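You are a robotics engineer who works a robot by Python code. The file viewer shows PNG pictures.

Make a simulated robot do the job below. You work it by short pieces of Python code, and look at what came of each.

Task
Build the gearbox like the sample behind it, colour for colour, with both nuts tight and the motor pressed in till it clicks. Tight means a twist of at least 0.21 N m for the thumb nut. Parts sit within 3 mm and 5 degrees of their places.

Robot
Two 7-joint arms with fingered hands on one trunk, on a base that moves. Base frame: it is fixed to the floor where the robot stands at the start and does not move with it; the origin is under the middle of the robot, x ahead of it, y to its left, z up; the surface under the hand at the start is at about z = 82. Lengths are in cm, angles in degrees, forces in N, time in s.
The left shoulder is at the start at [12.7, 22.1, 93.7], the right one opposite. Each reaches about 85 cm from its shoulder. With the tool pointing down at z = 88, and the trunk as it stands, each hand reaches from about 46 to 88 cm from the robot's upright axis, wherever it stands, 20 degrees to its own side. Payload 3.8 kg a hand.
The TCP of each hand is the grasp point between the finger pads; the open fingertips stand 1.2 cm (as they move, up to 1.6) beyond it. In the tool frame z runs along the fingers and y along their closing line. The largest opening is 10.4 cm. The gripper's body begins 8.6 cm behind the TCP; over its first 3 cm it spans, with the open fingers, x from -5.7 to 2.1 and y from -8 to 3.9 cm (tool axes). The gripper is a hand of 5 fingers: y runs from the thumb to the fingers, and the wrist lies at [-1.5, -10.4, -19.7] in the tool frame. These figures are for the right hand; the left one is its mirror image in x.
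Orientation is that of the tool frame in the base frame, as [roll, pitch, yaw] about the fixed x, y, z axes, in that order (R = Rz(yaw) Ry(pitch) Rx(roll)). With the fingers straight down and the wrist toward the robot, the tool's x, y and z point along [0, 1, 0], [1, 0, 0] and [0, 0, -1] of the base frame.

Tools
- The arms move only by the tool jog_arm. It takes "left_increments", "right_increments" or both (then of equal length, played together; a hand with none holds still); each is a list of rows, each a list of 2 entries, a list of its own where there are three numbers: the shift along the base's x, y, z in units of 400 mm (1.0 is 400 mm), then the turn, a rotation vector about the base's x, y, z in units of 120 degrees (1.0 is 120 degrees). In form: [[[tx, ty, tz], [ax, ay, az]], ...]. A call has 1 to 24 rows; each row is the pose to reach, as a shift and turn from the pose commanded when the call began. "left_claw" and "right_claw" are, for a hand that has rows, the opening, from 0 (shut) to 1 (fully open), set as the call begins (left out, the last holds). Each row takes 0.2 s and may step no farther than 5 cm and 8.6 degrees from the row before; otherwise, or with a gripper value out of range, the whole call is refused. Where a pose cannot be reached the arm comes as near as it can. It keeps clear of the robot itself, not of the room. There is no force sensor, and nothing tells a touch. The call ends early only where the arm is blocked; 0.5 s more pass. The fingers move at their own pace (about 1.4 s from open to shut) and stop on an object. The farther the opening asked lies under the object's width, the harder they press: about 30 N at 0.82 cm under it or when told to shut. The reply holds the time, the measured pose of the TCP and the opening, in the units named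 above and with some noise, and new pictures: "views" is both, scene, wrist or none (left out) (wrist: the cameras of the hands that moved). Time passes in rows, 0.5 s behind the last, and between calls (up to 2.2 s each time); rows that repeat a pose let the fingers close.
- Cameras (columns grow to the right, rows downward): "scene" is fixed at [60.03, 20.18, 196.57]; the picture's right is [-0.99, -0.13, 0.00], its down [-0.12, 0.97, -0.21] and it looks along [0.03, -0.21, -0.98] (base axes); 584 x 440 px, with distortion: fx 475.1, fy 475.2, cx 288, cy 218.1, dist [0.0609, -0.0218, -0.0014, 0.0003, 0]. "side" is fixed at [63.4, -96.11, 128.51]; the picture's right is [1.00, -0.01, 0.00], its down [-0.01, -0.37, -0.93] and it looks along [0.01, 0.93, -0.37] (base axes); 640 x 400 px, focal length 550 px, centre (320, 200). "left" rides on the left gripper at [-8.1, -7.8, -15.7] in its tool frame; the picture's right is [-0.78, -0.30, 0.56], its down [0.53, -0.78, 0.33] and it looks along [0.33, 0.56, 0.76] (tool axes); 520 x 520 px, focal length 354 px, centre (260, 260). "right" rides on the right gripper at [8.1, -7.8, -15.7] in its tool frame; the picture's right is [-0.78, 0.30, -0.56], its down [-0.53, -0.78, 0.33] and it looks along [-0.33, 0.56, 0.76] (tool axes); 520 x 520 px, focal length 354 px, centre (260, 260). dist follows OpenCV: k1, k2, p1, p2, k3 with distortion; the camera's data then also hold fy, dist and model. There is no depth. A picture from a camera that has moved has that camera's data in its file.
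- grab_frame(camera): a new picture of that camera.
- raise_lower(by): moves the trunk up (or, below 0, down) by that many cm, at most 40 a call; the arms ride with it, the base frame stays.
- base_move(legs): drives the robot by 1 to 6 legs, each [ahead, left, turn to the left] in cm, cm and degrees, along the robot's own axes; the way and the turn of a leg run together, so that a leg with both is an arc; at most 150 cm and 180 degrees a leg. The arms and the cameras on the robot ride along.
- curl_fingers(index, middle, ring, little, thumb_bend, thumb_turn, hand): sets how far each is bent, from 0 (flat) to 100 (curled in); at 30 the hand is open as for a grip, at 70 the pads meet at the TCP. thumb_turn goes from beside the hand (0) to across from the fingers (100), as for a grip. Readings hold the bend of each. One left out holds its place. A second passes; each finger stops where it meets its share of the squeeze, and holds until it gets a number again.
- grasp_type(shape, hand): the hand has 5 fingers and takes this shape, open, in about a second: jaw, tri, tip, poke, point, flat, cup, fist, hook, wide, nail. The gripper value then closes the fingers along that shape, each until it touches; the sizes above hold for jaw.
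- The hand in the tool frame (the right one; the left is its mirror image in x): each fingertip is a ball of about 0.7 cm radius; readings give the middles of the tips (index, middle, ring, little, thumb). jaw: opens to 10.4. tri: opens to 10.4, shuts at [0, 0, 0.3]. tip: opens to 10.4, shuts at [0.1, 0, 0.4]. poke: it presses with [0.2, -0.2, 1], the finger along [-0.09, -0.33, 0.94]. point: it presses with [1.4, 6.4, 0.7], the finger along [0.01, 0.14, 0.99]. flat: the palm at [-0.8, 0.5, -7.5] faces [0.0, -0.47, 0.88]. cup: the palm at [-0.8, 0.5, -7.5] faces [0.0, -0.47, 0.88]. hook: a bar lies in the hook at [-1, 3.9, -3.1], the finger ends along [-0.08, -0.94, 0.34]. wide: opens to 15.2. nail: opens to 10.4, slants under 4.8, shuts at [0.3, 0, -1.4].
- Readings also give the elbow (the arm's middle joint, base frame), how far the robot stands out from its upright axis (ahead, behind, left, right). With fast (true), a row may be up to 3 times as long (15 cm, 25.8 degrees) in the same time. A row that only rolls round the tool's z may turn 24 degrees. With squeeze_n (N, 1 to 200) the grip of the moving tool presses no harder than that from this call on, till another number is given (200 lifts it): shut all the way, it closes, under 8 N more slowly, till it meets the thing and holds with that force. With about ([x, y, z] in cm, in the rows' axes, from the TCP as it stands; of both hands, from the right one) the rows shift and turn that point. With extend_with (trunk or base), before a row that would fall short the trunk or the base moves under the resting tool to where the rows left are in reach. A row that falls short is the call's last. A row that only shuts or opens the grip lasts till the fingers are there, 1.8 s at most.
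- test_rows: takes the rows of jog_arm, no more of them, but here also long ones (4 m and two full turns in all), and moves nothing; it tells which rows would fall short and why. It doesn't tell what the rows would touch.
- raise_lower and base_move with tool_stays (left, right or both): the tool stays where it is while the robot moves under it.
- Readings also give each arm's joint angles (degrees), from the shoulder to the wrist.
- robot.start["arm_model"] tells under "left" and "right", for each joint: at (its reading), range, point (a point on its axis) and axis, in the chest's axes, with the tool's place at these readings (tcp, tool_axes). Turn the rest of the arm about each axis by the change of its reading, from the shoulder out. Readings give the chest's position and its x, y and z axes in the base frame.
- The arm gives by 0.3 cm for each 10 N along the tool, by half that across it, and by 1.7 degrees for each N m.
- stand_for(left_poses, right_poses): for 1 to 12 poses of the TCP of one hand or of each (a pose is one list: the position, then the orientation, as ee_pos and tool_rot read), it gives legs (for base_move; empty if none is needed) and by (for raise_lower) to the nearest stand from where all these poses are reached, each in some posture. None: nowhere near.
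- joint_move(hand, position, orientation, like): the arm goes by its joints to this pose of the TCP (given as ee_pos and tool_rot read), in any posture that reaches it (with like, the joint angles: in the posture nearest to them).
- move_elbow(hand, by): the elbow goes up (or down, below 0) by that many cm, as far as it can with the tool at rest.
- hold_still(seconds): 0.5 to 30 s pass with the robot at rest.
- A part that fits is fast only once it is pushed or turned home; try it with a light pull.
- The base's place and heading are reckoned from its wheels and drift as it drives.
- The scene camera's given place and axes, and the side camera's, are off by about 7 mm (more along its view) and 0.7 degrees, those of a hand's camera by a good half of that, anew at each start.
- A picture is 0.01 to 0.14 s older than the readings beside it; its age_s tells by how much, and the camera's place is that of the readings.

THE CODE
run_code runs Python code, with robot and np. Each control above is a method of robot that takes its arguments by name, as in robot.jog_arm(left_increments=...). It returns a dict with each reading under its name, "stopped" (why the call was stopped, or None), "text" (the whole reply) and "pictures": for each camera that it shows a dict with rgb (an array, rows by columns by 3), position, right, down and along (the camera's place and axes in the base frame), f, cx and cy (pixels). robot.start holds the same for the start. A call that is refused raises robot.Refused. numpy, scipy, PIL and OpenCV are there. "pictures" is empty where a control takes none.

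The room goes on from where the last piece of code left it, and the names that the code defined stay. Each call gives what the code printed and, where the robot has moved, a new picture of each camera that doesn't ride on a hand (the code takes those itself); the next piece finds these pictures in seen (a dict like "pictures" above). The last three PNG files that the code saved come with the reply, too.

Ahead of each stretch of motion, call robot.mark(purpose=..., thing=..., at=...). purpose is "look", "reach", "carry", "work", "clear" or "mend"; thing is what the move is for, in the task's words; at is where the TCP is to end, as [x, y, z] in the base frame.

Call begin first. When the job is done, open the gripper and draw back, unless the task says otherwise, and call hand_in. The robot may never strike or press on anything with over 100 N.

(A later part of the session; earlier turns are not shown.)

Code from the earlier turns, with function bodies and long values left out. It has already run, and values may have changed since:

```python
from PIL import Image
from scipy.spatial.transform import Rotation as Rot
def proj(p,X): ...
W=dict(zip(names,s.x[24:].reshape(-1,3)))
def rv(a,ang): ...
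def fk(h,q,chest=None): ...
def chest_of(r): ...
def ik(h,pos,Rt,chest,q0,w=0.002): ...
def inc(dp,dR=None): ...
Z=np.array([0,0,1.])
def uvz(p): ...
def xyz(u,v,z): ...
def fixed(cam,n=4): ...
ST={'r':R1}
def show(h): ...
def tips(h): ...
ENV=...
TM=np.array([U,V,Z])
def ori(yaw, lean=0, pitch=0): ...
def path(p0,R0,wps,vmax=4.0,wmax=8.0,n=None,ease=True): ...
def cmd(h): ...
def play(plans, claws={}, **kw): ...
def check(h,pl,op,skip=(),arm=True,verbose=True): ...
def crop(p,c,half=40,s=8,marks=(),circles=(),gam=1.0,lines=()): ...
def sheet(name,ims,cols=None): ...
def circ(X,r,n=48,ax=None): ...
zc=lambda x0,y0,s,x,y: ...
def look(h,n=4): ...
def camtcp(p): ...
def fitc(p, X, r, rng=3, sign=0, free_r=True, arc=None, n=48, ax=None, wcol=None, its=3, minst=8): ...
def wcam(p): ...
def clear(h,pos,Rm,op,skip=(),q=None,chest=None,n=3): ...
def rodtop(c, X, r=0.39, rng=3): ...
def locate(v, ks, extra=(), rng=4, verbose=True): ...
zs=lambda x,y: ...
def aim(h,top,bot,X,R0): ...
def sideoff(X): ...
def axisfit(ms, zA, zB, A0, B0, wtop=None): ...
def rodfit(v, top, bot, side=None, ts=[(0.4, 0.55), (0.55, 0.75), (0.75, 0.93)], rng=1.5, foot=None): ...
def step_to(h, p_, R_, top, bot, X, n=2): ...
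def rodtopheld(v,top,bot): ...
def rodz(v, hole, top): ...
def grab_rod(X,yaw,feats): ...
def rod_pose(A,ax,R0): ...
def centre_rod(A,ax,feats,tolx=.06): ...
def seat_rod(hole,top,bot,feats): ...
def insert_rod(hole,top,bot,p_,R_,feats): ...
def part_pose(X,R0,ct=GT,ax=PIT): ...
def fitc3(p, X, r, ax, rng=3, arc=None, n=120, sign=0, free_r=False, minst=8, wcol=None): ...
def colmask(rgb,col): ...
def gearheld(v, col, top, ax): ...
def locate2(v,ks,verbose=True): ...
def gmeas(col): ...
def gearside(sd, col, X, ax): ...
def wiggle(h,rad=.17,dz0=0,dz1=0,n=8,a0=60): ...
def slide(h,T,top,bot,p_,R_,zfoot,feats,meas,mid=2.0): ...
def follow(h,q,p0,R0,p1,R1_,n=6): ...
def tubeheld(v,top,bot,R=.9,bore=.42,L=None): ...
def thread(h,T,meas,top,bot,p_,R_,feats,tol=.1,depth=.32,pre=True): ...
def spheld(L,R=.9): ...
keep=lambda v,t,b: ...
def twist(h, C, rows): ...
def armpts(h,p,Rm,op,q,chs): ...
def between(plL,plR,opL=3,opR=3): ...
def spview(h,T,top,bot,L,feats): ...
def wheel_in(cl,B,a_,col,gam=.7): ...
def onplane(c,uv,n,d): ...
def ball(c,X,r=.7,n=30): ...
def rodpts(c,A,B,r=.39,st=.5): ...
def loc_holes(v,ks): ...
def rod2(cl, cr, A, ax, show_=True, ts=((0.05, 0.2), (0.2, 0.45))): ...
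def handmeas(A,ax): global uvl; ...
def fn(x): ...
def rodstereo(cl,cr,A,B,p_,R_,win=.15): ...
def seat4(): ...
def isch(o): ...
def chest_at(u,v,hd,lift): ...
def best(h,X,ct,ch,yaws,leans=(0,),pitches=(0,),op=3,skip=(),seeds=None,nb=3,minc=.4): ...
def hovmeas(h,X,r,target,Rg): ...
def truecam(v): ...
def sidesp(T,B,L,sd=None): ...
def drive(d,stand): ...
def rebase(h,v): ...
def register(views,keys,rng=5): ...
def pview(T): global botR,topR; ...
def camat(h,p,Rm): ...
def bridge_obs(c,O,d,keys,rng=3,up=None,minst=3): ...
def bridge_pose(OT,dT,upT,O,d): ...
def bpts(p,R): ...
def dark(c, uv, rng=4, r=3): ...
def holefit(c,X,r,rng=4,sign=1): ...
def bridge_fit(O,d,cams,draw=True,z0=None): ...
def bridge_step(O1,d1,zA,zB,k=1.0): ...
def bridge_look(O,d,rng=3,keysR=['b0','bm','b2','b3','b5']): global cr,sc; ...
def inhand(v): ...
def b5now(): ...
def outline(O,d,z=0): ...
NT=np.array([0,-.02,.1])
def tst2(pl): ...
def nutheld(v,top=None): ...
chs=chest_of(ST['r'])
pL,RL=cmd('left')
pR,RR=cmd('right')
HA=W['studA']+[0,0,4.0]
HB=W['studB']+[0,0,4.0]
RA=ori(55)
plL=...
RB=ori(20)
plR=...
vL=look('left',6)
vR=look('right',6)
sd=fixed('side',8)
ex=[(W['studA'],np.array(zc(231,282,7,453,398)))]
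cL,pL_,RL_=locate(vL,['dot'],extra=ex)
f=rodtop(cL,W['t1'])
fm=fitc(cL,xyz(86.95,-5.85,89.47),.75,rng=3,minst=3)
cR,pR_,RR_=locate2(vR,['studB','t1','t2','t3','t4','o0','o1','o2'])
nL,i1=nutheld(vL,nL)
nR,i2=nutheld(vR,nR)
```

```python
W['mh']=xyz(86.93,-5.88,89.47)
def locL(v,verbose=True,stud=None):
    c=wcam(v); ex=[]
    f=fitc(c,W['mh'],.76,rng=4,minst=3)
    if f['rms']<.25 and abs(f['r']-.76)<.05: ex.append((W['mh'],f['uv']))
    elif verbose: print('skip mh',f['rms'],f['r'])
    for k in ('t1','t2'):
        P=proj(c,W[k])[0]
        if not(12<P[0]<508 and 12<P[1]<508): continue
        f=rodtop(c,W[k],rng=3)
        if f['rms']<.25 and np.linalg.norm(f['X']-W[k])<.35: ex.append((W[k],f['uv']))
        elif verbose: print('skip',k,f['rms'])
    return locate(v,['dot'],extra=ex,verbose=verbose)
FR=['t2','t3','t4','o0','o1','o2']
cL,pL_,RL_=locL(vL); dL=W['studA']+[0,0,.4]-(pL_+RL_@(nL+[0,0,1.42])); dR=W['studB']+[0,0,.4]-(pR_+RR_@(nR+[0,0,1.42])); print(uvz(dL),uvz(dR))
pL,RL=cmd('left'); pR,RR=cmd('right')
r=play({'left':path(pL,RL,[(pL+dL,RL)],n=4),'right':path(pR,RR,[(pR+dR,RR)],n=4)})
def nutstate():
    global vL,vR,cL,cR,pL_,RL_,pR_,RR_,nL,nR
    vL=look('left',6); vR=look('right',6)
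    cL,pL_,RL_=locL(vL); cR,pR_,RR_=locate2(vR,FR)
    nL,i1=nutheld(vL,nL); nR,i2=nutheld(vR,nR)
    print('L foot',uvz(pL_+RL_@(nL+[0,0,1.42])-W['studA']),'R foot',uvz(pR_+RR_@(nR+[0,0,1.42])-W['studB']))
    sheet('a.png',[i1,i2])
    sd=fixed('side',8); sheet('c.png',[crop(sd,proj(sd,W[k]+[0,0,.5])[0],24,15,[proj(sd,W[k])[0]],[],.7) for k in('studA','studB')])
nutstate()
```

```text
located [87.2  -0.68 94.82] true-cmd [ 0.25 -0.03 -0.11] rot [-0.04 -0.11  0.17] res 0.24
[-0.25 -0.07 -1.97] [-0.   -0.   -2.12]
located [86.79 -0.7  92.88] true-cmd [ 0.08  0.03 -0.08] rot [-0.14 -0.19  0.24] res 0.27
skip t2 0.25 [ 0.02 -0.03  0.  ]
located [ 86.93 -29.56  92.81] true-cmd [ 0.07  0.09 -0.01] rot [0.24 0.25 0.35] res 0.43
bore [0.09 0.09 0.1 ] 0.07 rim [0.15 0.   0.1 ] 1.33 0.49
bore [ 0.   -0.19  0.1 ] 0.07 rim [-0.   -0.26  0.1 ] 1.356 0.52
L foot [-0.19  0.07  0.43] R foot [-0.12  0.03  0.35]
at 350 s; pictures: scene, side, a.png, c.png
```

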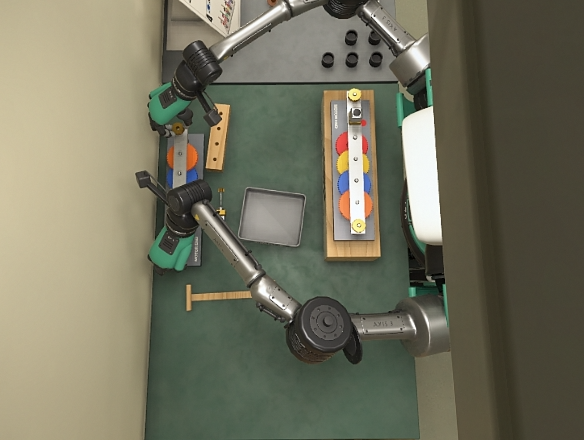

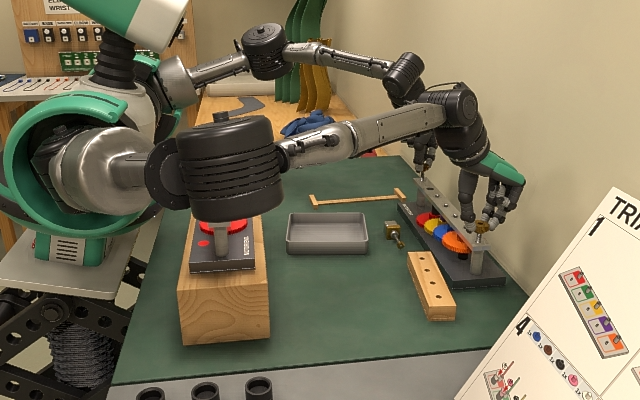

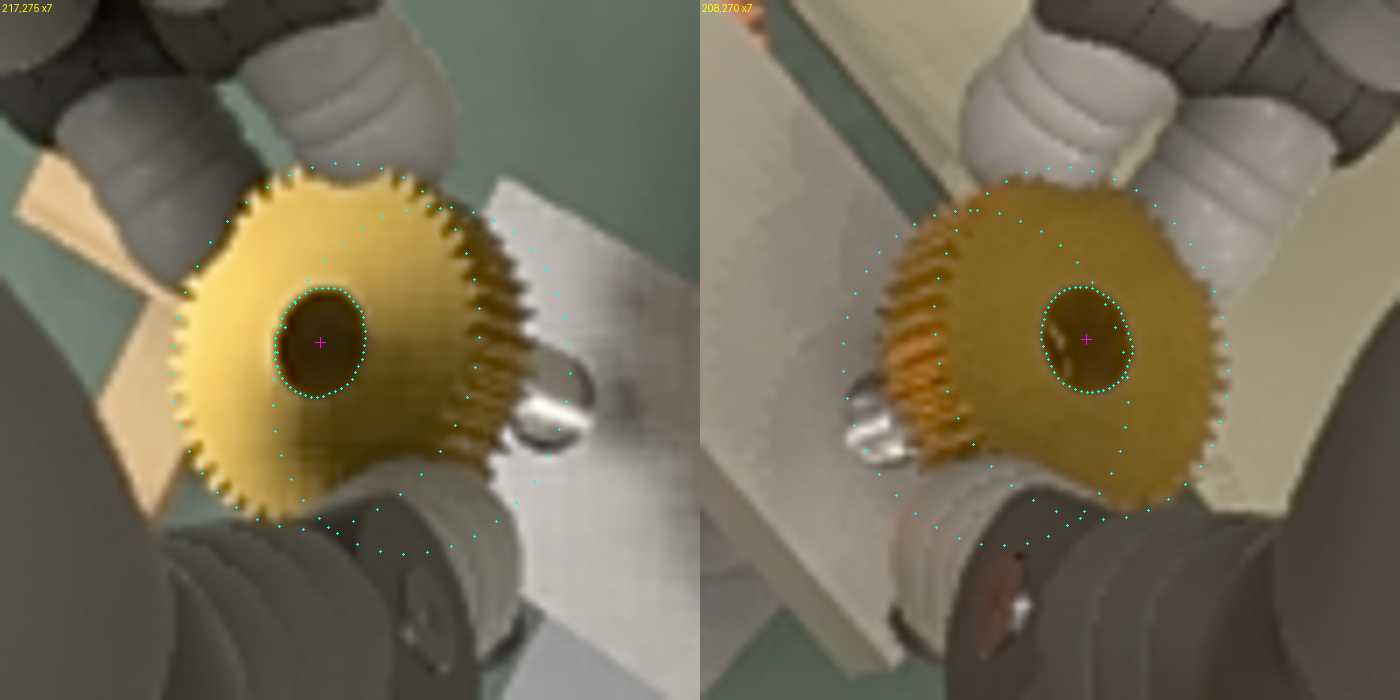

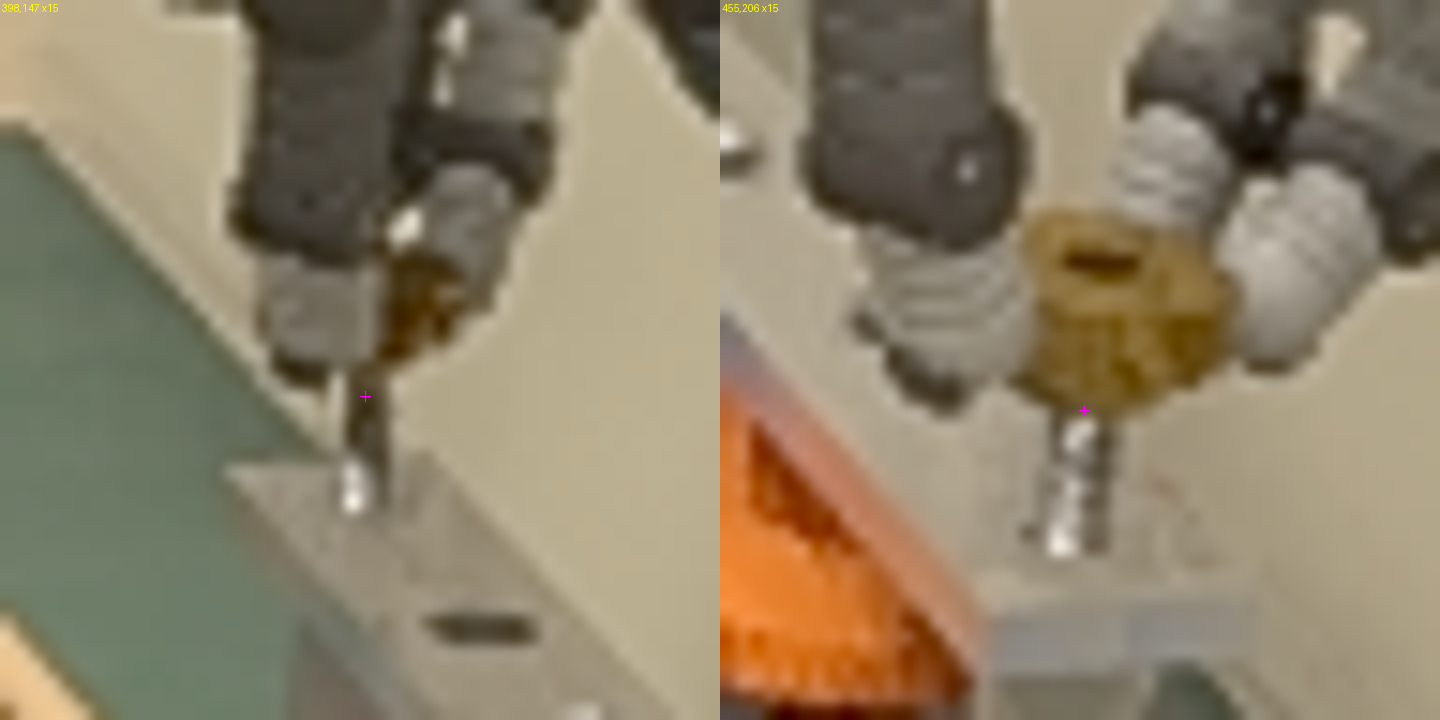

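```python
pL,RL=cmd('left'); pR,RR=cmd('right')
dL=xyz(.16,-.05,0); dR=xyz(.06,-.02,0)
zs=[.03,.12,.24,.36,.48,.6]
r=play({'left':[(pL+dL-[0,0,z*1.1],RL) for z in zs],'right':[(pR+dR-[0,0,z],RR) for z in zs]})
nutstate(); tips('left'); tips('right')
```

```text
skip t1 0.2501535631647858
located [87.   -0.85 92.25] true-cmd [ 0.13 -0.07 -0.06] rot [-0.17 -0.15  0.06] res 0.1
skip t2 0.55 [-0.04  0.03  0.  ]
located [ 86.96 -29.6   92.3 ] true-cmd [0.03 0.07 0.07] rot [0.1  0.19 0.32] res 0.5
bore [0.09 0.09 0.1 ] 0.07 rim [0.16 0.01 0.1 ] 1.328 0.54
bore [ 0.   -0.19  0.1 ] 0.07 rim [-0.01 -0.25  0.1 ] 1.343 0.49
L foot [ 0.02 -0.07 -0.21] R foot [-0.09 -0.01 -0.16]
[[-0.93, 1.54, 0.3], [0.95, 1.81, 0.37], [2.47, -0.36, -6.43], [3.7, -0.56, -6.94], [0.08, -1.89, 0.34]] [63.0, 62.0, 100.0, 100.0, 63.0, 100.0]
[[0.81, 1.61, 0.43], [-0.91, 1.46, 0.52], [-2.53, -0.4, -6.55], [-3.55, -0.59, -6.99], [0.05, -1.99, 0.34]] [64.0, 64.0, 100.0, 100.0, 60.0, 100.0]
at 351 s; pictures: scene, side, a.png, c.png
```

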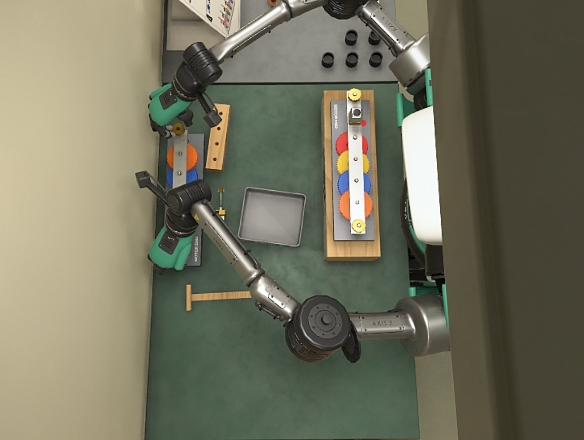

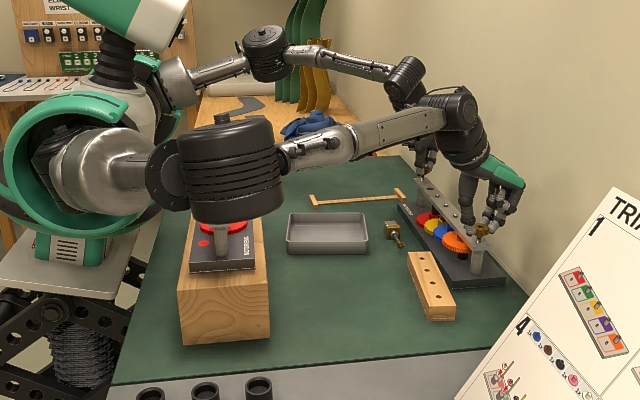

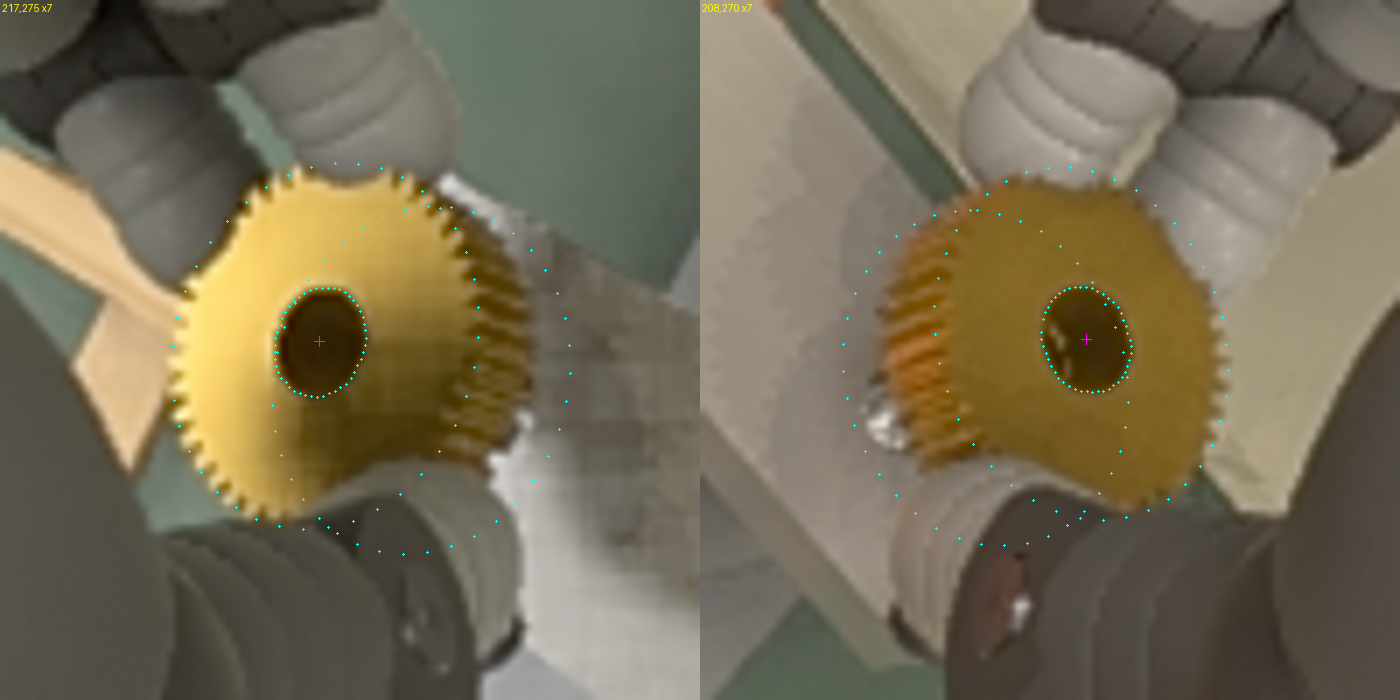

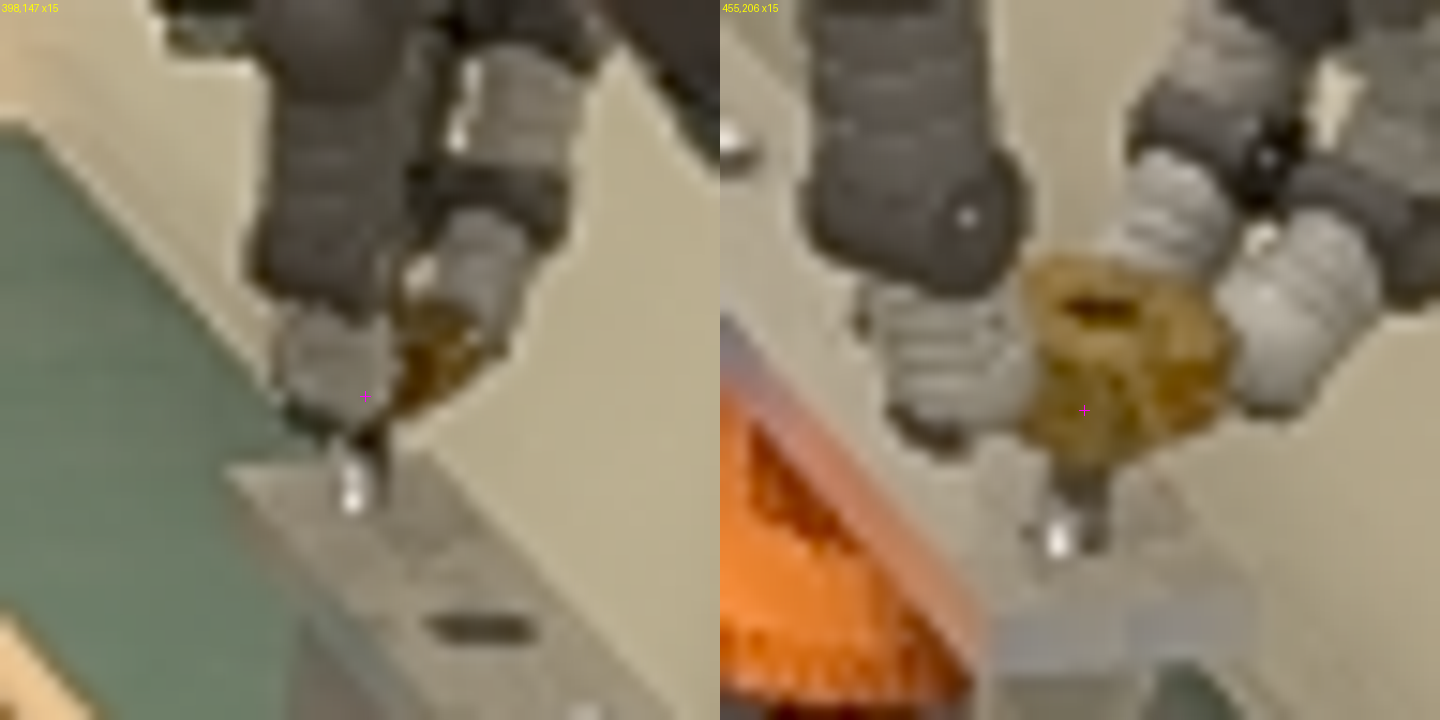

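```python
pL,RL=cmd('left'); pR,RR=cmd('right')
zs=[.1,.2,.3,.4]
r=play({'left':[(pL-[0,0,z],RL) for z in zs],'right':[(pR-[0,0,z],RR) for z in zs]})
nutstate()
```

```text
skip t1 0.2734287368705194
located [87.04 -0.87 91.9 ] true-cmd [ 0.17 -0.09 -0.  ] rot [-0.1  -0.06  0.06] res 0.07
located [ 87.02 -29.56  91.76] true-cmd [ 0.1   0.12 -0.06] rot [0.15 0.35 0.34] res 0.56
bore [0.09 0.09 0.1 ] 0.08 rim [0.16 0.02 0.1 ] 1.324 0.56
bore [-0.   -0.19  0.1 ] 0.05 rim [ 0.01 -0.25  0.1 ] 1.343 0.46
L foot [ 0.06 -0.09 -0.55] R foot [-0.04  0.03 -0.69]
at 353 s; pictures: scene, side, a.png, c.png
```

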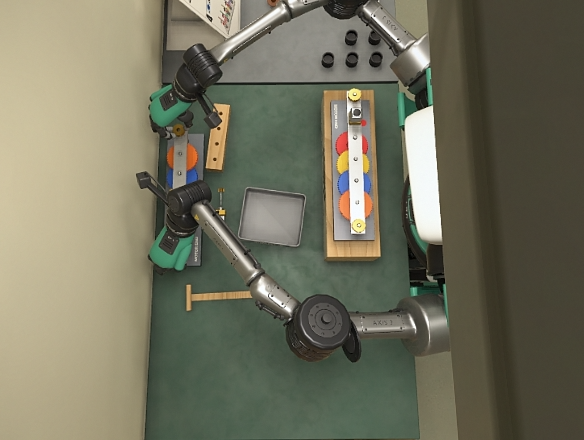

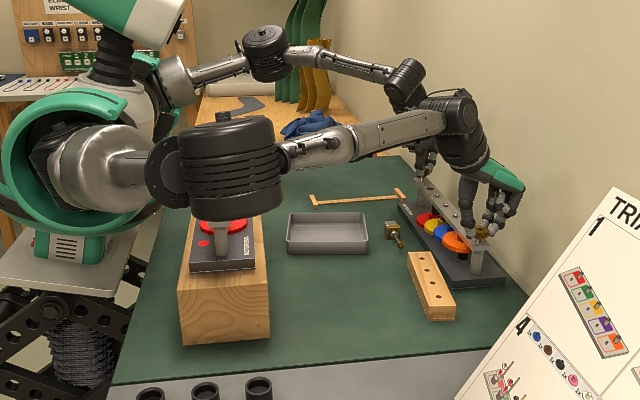

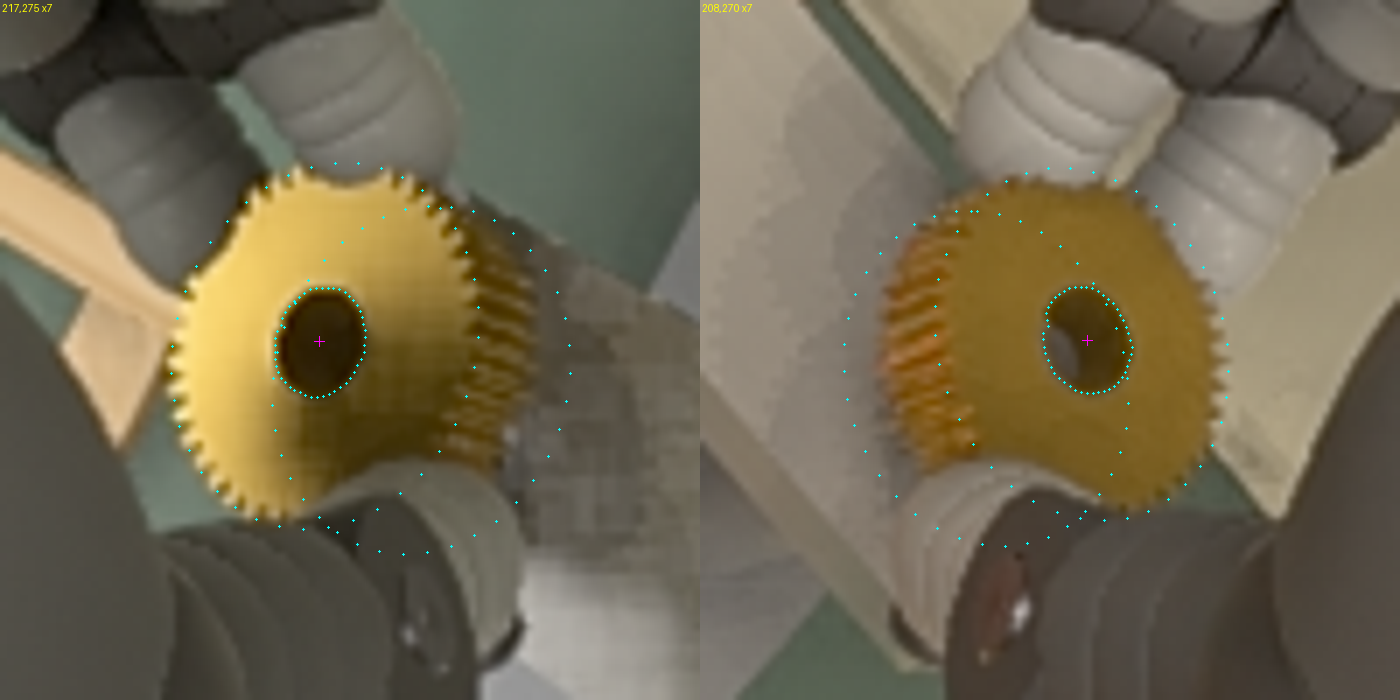

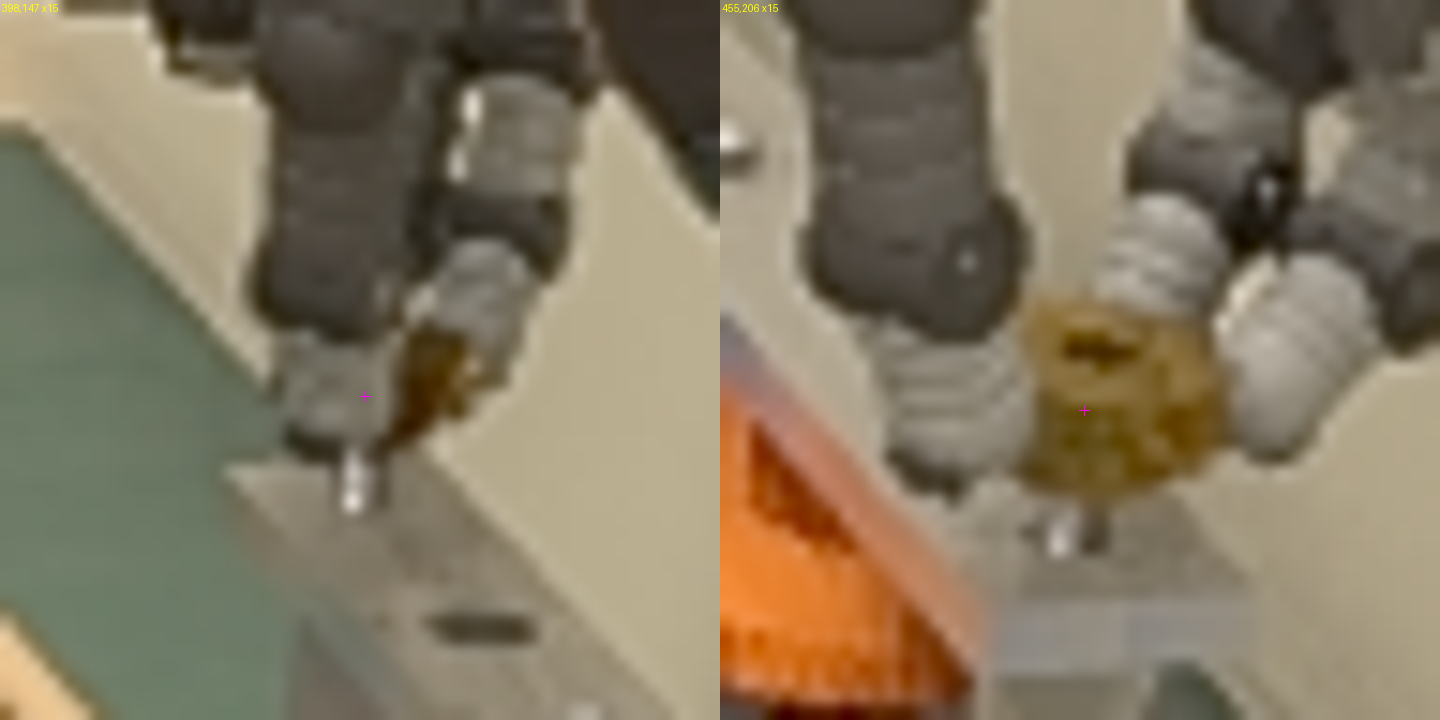

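```python
pL,RL=cmd('left'); pR,RR=cmd('right')
r=play({'left':[(pL+xyz(-.04,.04,-z*1.25),RL) for z in zs],'right':[(pR-[0,0,z],RR) for z in zs]})
nutstate()
```

```text
located [86.99 -0.8  91.43] true-cmd [ 0.17 -0.06  0.02] rot [-0.12 -0.31  0.14] res 0.21
located [ 86.98 -29.59  91.46] true-cmd [0.05 0.08 0.04] rot [0.13 0.18 0.33] res 0.57
bore [0.04 0.12 0.1 ] 0.13 rim [0.18 0.1  0.1 ] 1.301 0.56
bore [-0.01 -0.2   0.1 ] 0.12 rim [-0.03 -0.25  0.1 ] 1.359 0.59
L foot [ 0.08 -0.02 -1.03] R foot [-0.07 -0.02 -1.  ]
at 354 s; pictures: scene, side, a.png, c.png
```

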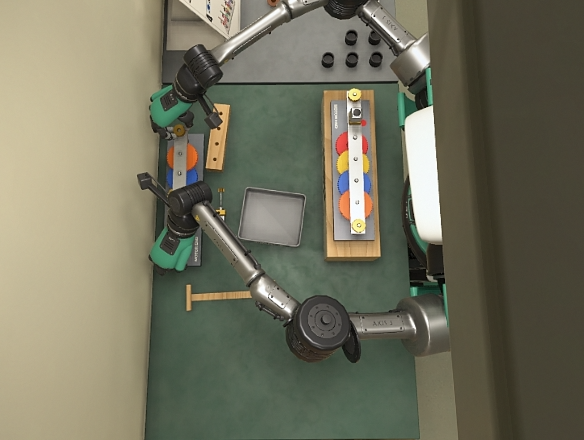

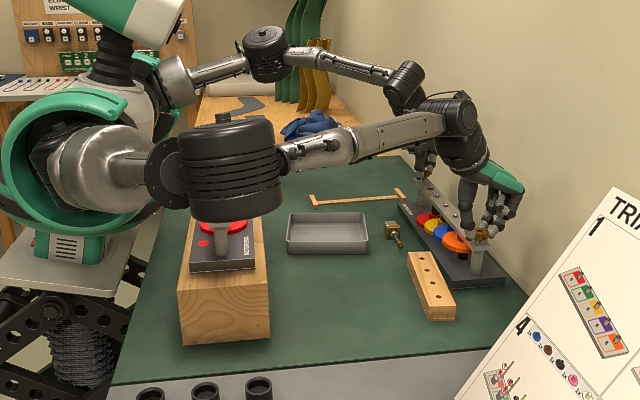

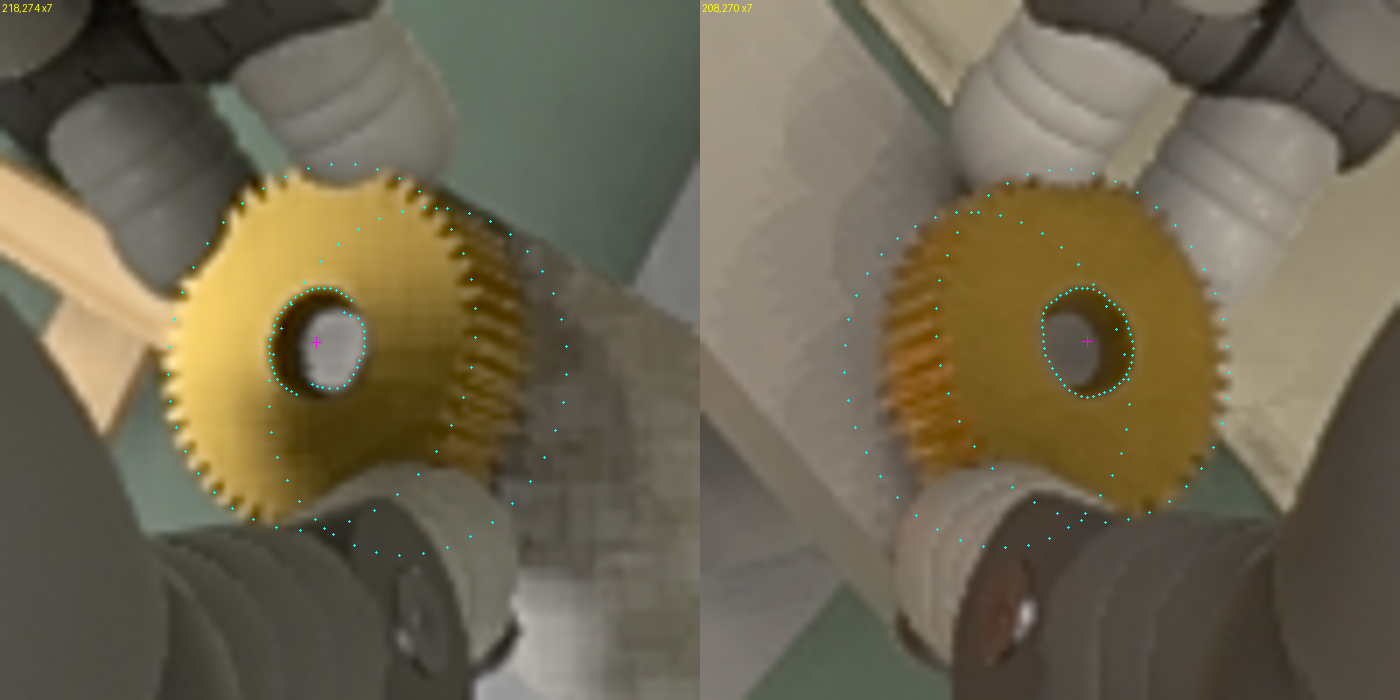

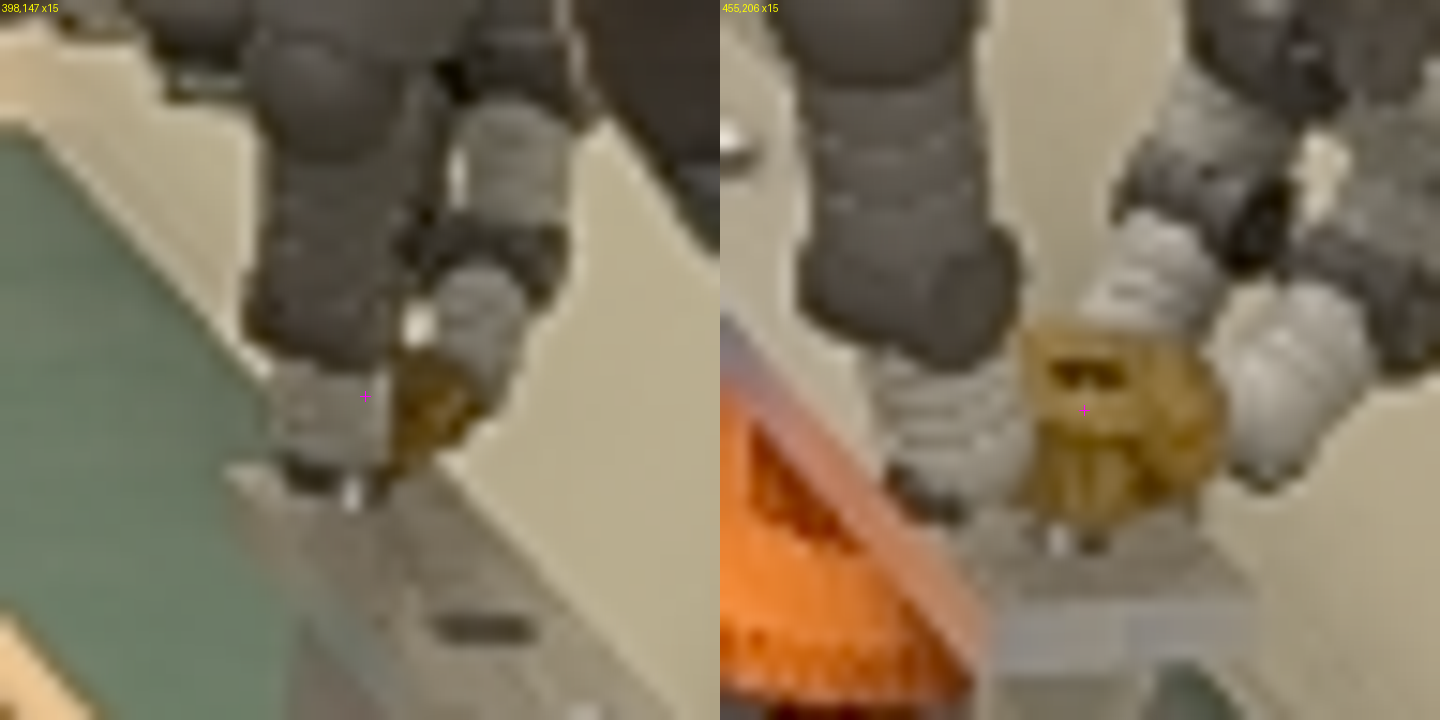

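```python
def yawof(Rm):
    y=uvz(Rm[:,1]); return float(np.degrees(np.arctan2(y[1],y[0])))
def stroke(h,n_,deg,dz,N):
    p0,R0=cmd(h); C=p0+R0@n_; w=np.ones(N); w[0]=.6; w[-1]=.6; s=np.cumsum(w)/w.sum(); out=[]
    for k in s:
        Rz=rv(Z,np.radians(deg*k)); out.append((C+Rz@(p0-C)+[0,0,dz*k],Rz@R0))
    return out
print(yawof(cmd('left')[1]),yawof(cmd('right')[1]))
sL=stroke('left',nL,-85,-.2,11); sR=stroke('right',nR,-78,-.2,11)
check('left',sL,2.1,skip=('bridge','studA','postA')); check('right',sR,2.0,skip=('bridge','studB','postB')); between(sL,sR,2,2); t=tst2({'left':sL,'right':sR})
```

```text
54.99961093109982 19.996186549480974
rows 11 ik err 0.0 q end [ 117.   35. -100.   83.   89.  -54.   21.] worst [(1.98, 'wall', 'middle', 8), (1.99, 'wall', 'middle', 7), (2.06, 'wall', 'middle', 9)]
rows 11 ik err 0.0 q end [ 125.   28. -112.   77. -106.   91.  -76.] worst [(1.79, 'wall', 'middle', 0), (1.8, 'wall', 'middle', 1), (1.89, 'wall', 'middle', 2)]
between arms (3.4, 'cam', 'cam', 4)
every row is in reach
left fingertips at the last pose, as now bent (base frame): [[87.3, 9.0, 90.8], [88.1, 10.6, 90.8], [86.7, 12.9, 97.7], [87.1, 14.1, 98.2], [84.5, 11.2, 90.9]]
right fingertips at the last pose, as now bent (base frame): [[91.6, -19.0, 90.8], [90.2, -20.2, 90.8], [87.8, -19.8, 97.8], [86.8, -20.3, 98.2], [88.6, -16.9, 90.9]]
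at 354 s; pictures: scene, side
```

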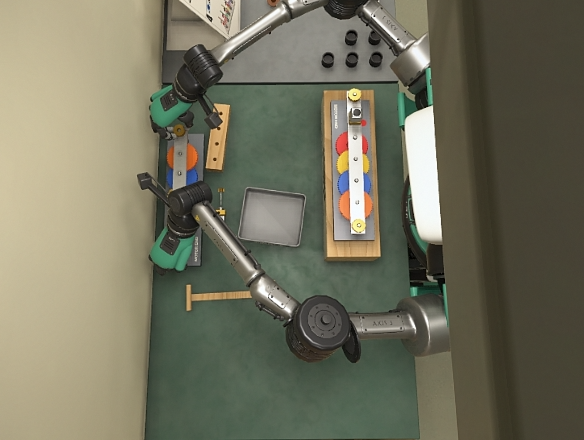

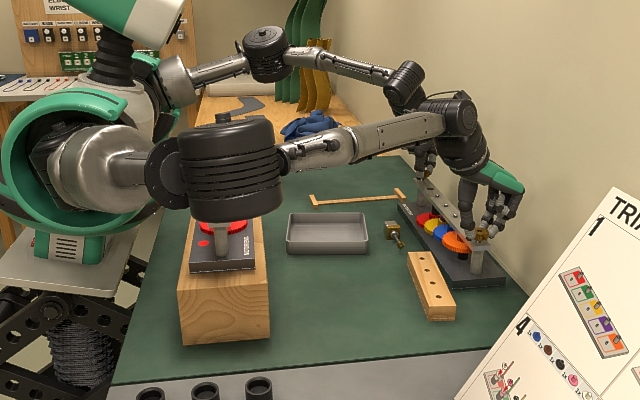

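```python
robot.mark(purpose='work',thing='thumb nuts',at=[float(x) for x in sL[-1][0]])
r=play({'left':sL,'right':sR})
show('left'); show('right'); tips('left'); tips('right')
FR=['t2','t3','t4','o0','o1','o2','o3']
vL=look('left',6); vR=look('right',6)
sheet('b.png',[Image.fromarray(np.clip(v['rgb'],0,255).astype(np.uint8)).resize((780,780),Image.LANCZOS) for v in (vL,vR)])
nL,i1=nutheld(vL,nL); nR,i2=nutheld(vR,nR); sheet('a.png',[i1,i2])
for h,v in(('left',vL),('right',vR)):
    p_,R_=camtcp(wcam(v)) if 0 else camtcp(v); print(h,uvz(p_-cmd(h)[0]),uvz(Rot.from_matrix(R_@cmd(h)[1].T).as_rotvec(degrees=True)))
sd=fixed('side',8); sheet('c.png',[crop(sd,proj(sd,W[k]+[0,0,.5])[0],24,15,[proj(sd,W[k])[0]],[],.7) for k in('studA','studB')])
```

```text
left t 356.5 uvz [86.78 -1.02 91.43] rot [179.8, -0.3, 67.8] open 1.95 elbow uvz [ 53.77  27.9  110.85] q [116.2, 34.5, -98.7, 82.5, 87.0, -54.3, 21.5]
right t 356.5 uvz [ 86.68 -30.1   91.43] rot [179.7, 0.0, 39.4] open 1.93 elbow uvz [ 54.42 -42.51 114.71] q [124.6, 29.0, -112.5, 77.5, -106.1, 91.1, -76.1]
[[-0.86, 1.77, 0.41], [0.77, 1.82, 0.33], [2.47, -0.36, -6.43], [3.7, -0.56, -6.94], [0.04, -1.87, 0.24]] [62.0, 61.0, 100.0, 100.0, 63.0, 100.0]
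[[0.9, 1.53, 0.39], [-0.79, 1.45, 0.37], [-2.53, -0.4, -6.55], [-3.55, -0.59, -6.99], [-0.08, -1.95, 0.3]] [65.0, 64.0, 100.0, 100.0, 62.0, 100.0]
bore [0.05 0.13 0.1 ] 0.14 rim [0.02 0.06 0.1 ] 1.373 0.41
bore [-0.07 -0.14  0.1 ] 0.1 rim [-0.08 -0.2   0.1 ] 1.365 0.38
left [ 0.   -0.49  0.24] [ 0.14 -0.46  0.09]
right [-0.24 -0.27  0.18] [-0.28 -0.19 -0.15]
at 356 s; pictures: scene, side, b.png, a.png, c.png
```

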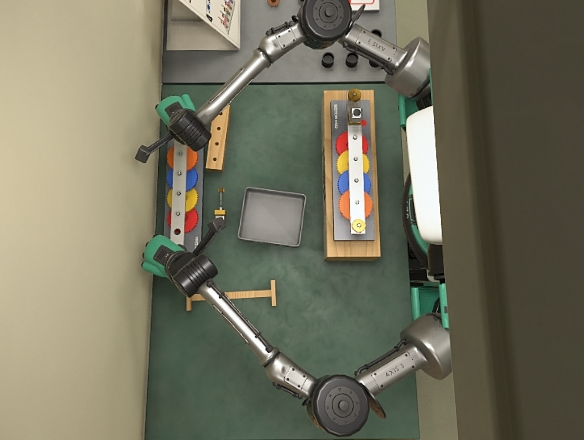

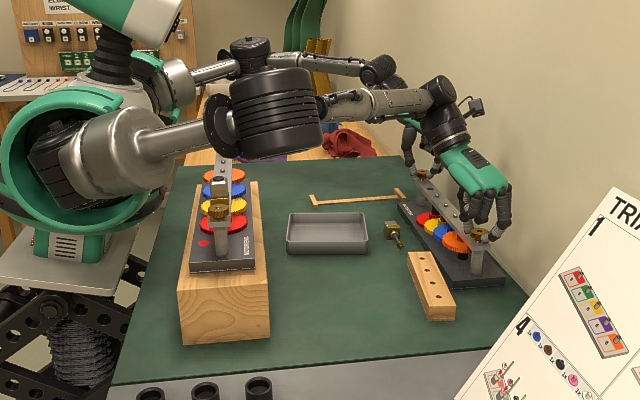

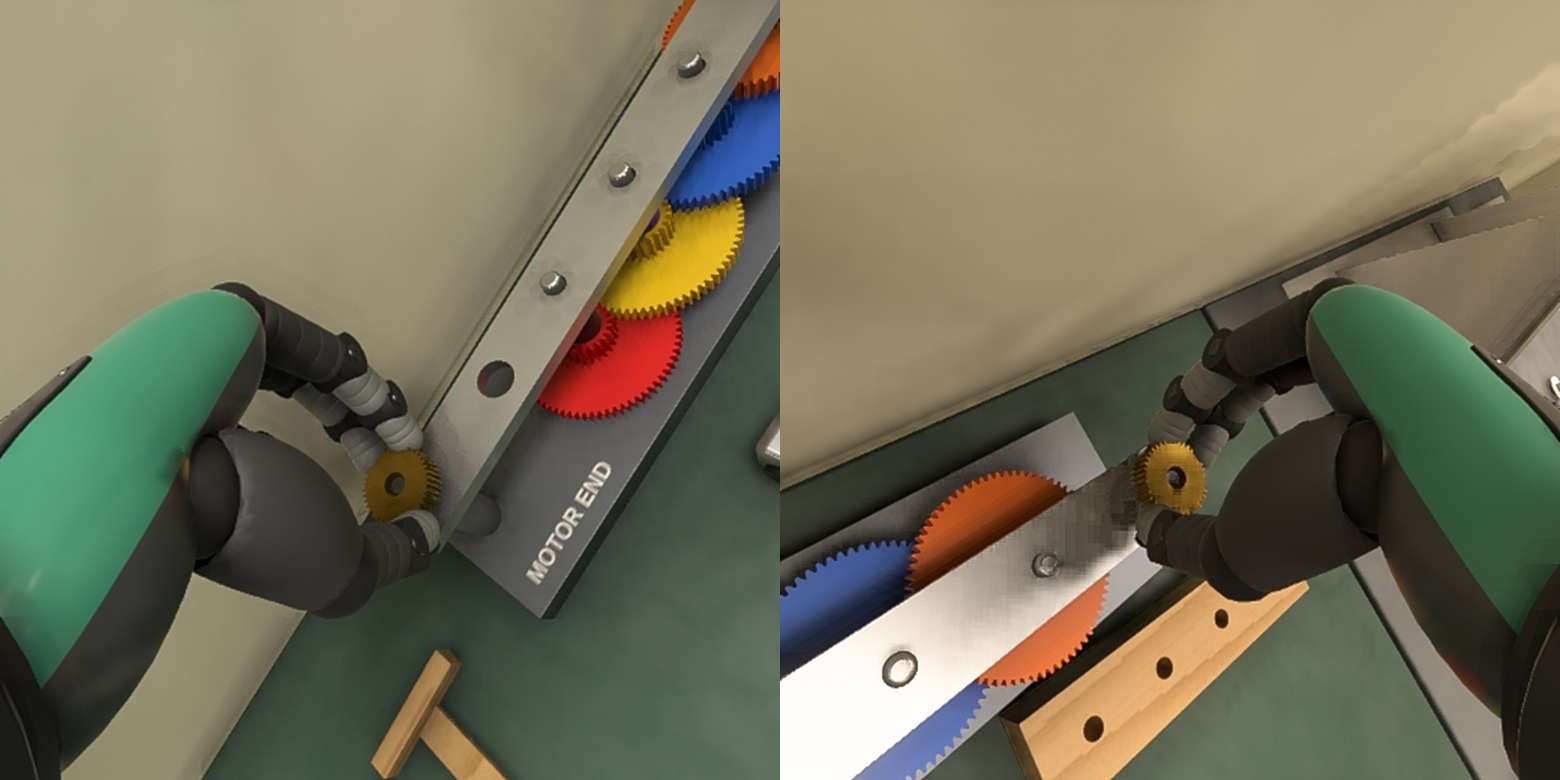

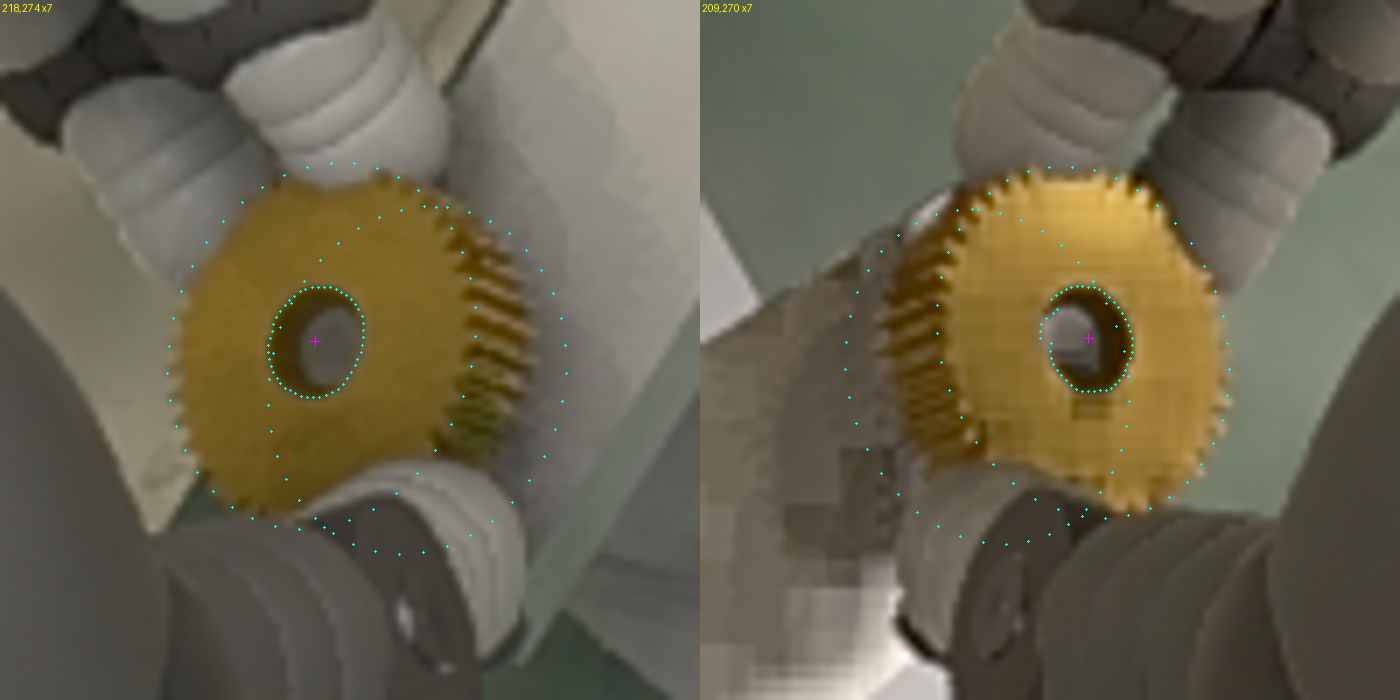

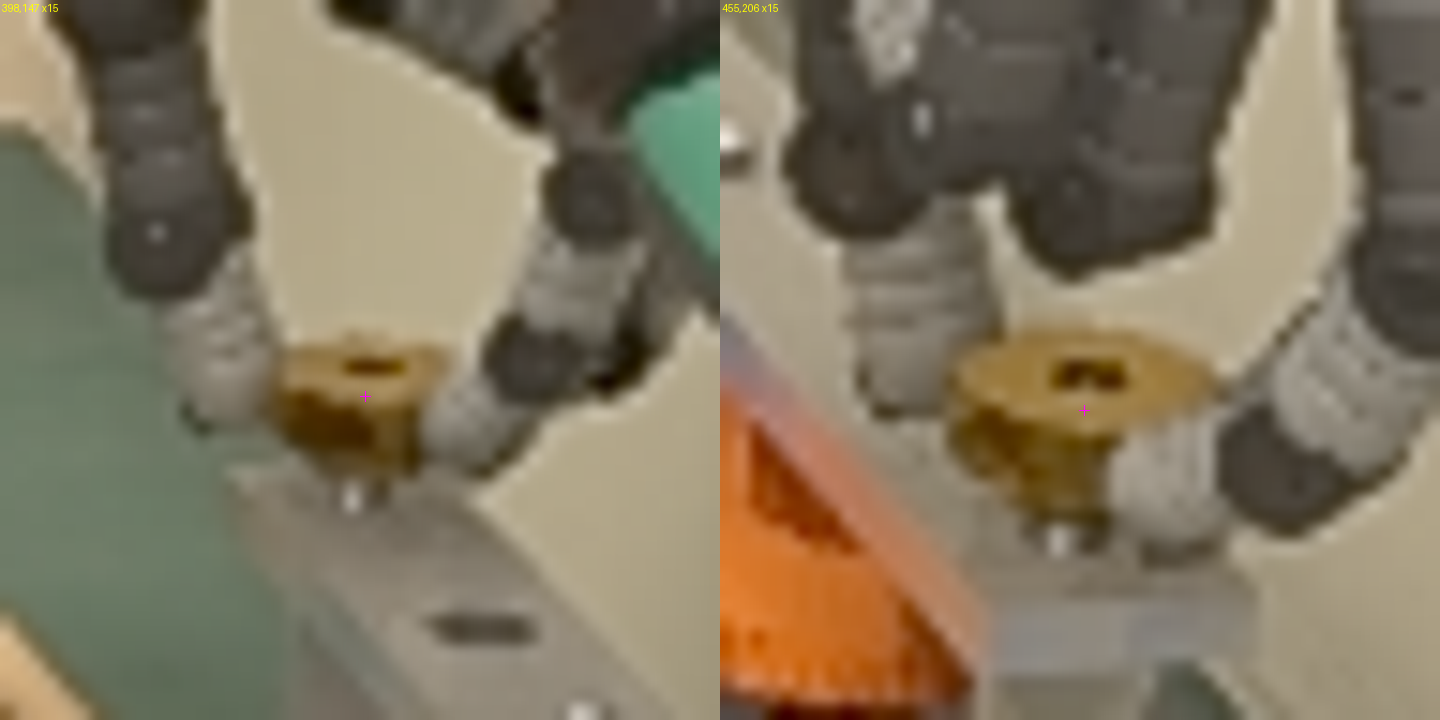

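```python
def nuttop(sd,k,z0):
    # height of the nut's top from the dark bore in the side picture
    X=W[k].copy(); X[2]=z0; P=proj(sd,X)[0]; x0,y0=int(round(P[0])),int(round(P[1])); hw=4 if k=='studB' else 3
    a=sd['rgb'][y0-2:y0+3,x0-hw:x0+hw+1].astype(float); g=a[...,0]; w=np.clip(np.percentile(g,70)-g-8,0,None)
    yy,xx=np.mgrid[y0-2:y0+3,x0-hw:x0+hw+1]; uv=np.array([(w*xx).sum(),(w*yy).sum()])/w.sum()
    Y=onplane(sd,uv,TM[1],TM[1]@W[k]); return uvz(Y-W[k])
sd=fixed('side',12); print(nuttop(sd,'studA',91.35),nuttop(sd,'studB',91.35))
pR,RR=cmd('right')
rows=[(pR,ori(y)) for y in range(-40,101,10)]
t=robot.test_rows(right_increments=[inc(p-pR,Rm@RR.T) for p,Rm in rows]); print(t['text'][:900])
chs=chest_of(ST['r'])
for y in (30,45,60,75):
    out=[]
    for s_ in ([125,50,-104,85,-87,57,-162],[110,20,-80,85,-60,40,-170],[140,70,-130,85,-130,60,-130],[150,60,-140,85,-150,70,-110]):
        q,e=ik('right',pR,ori(y),chs,np.array(s_,float))
        if e<.05: out.append((np.round(q).astype(int).tolist(),uvz(fk('right',q,chs)[2][3]).round().tolist(),clear('right',pR,ori(y),3.6,('bridge','studB','postB'),q,chs,1)))
    print(y,*out,sep='\n   ')
```

```text
[-0.03  0.    0.31] [0.01 0.   0.41]
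right hand would fall short: row 9, 10, 11, 12, 13, 14, 15 (row 9: joint 7 at its end (1 is at the shoulder); short by 0.1 cm and 13.0 degrees; another posture of the arm reaches the last pose; with extend_with the robot looks for a place from which the rows are in reach)
right fingertips at the last pose, as now bent (base frame): [[88.7, -17.3, 90.8], [90.3, -16.8, 90.8], [92.5, -18.1, 97.8], [93.6, -18.0, 98.2], [90.7, -20.4, 90.9]]
30
45
60
75
at 356 s; pictures: scene, side
```

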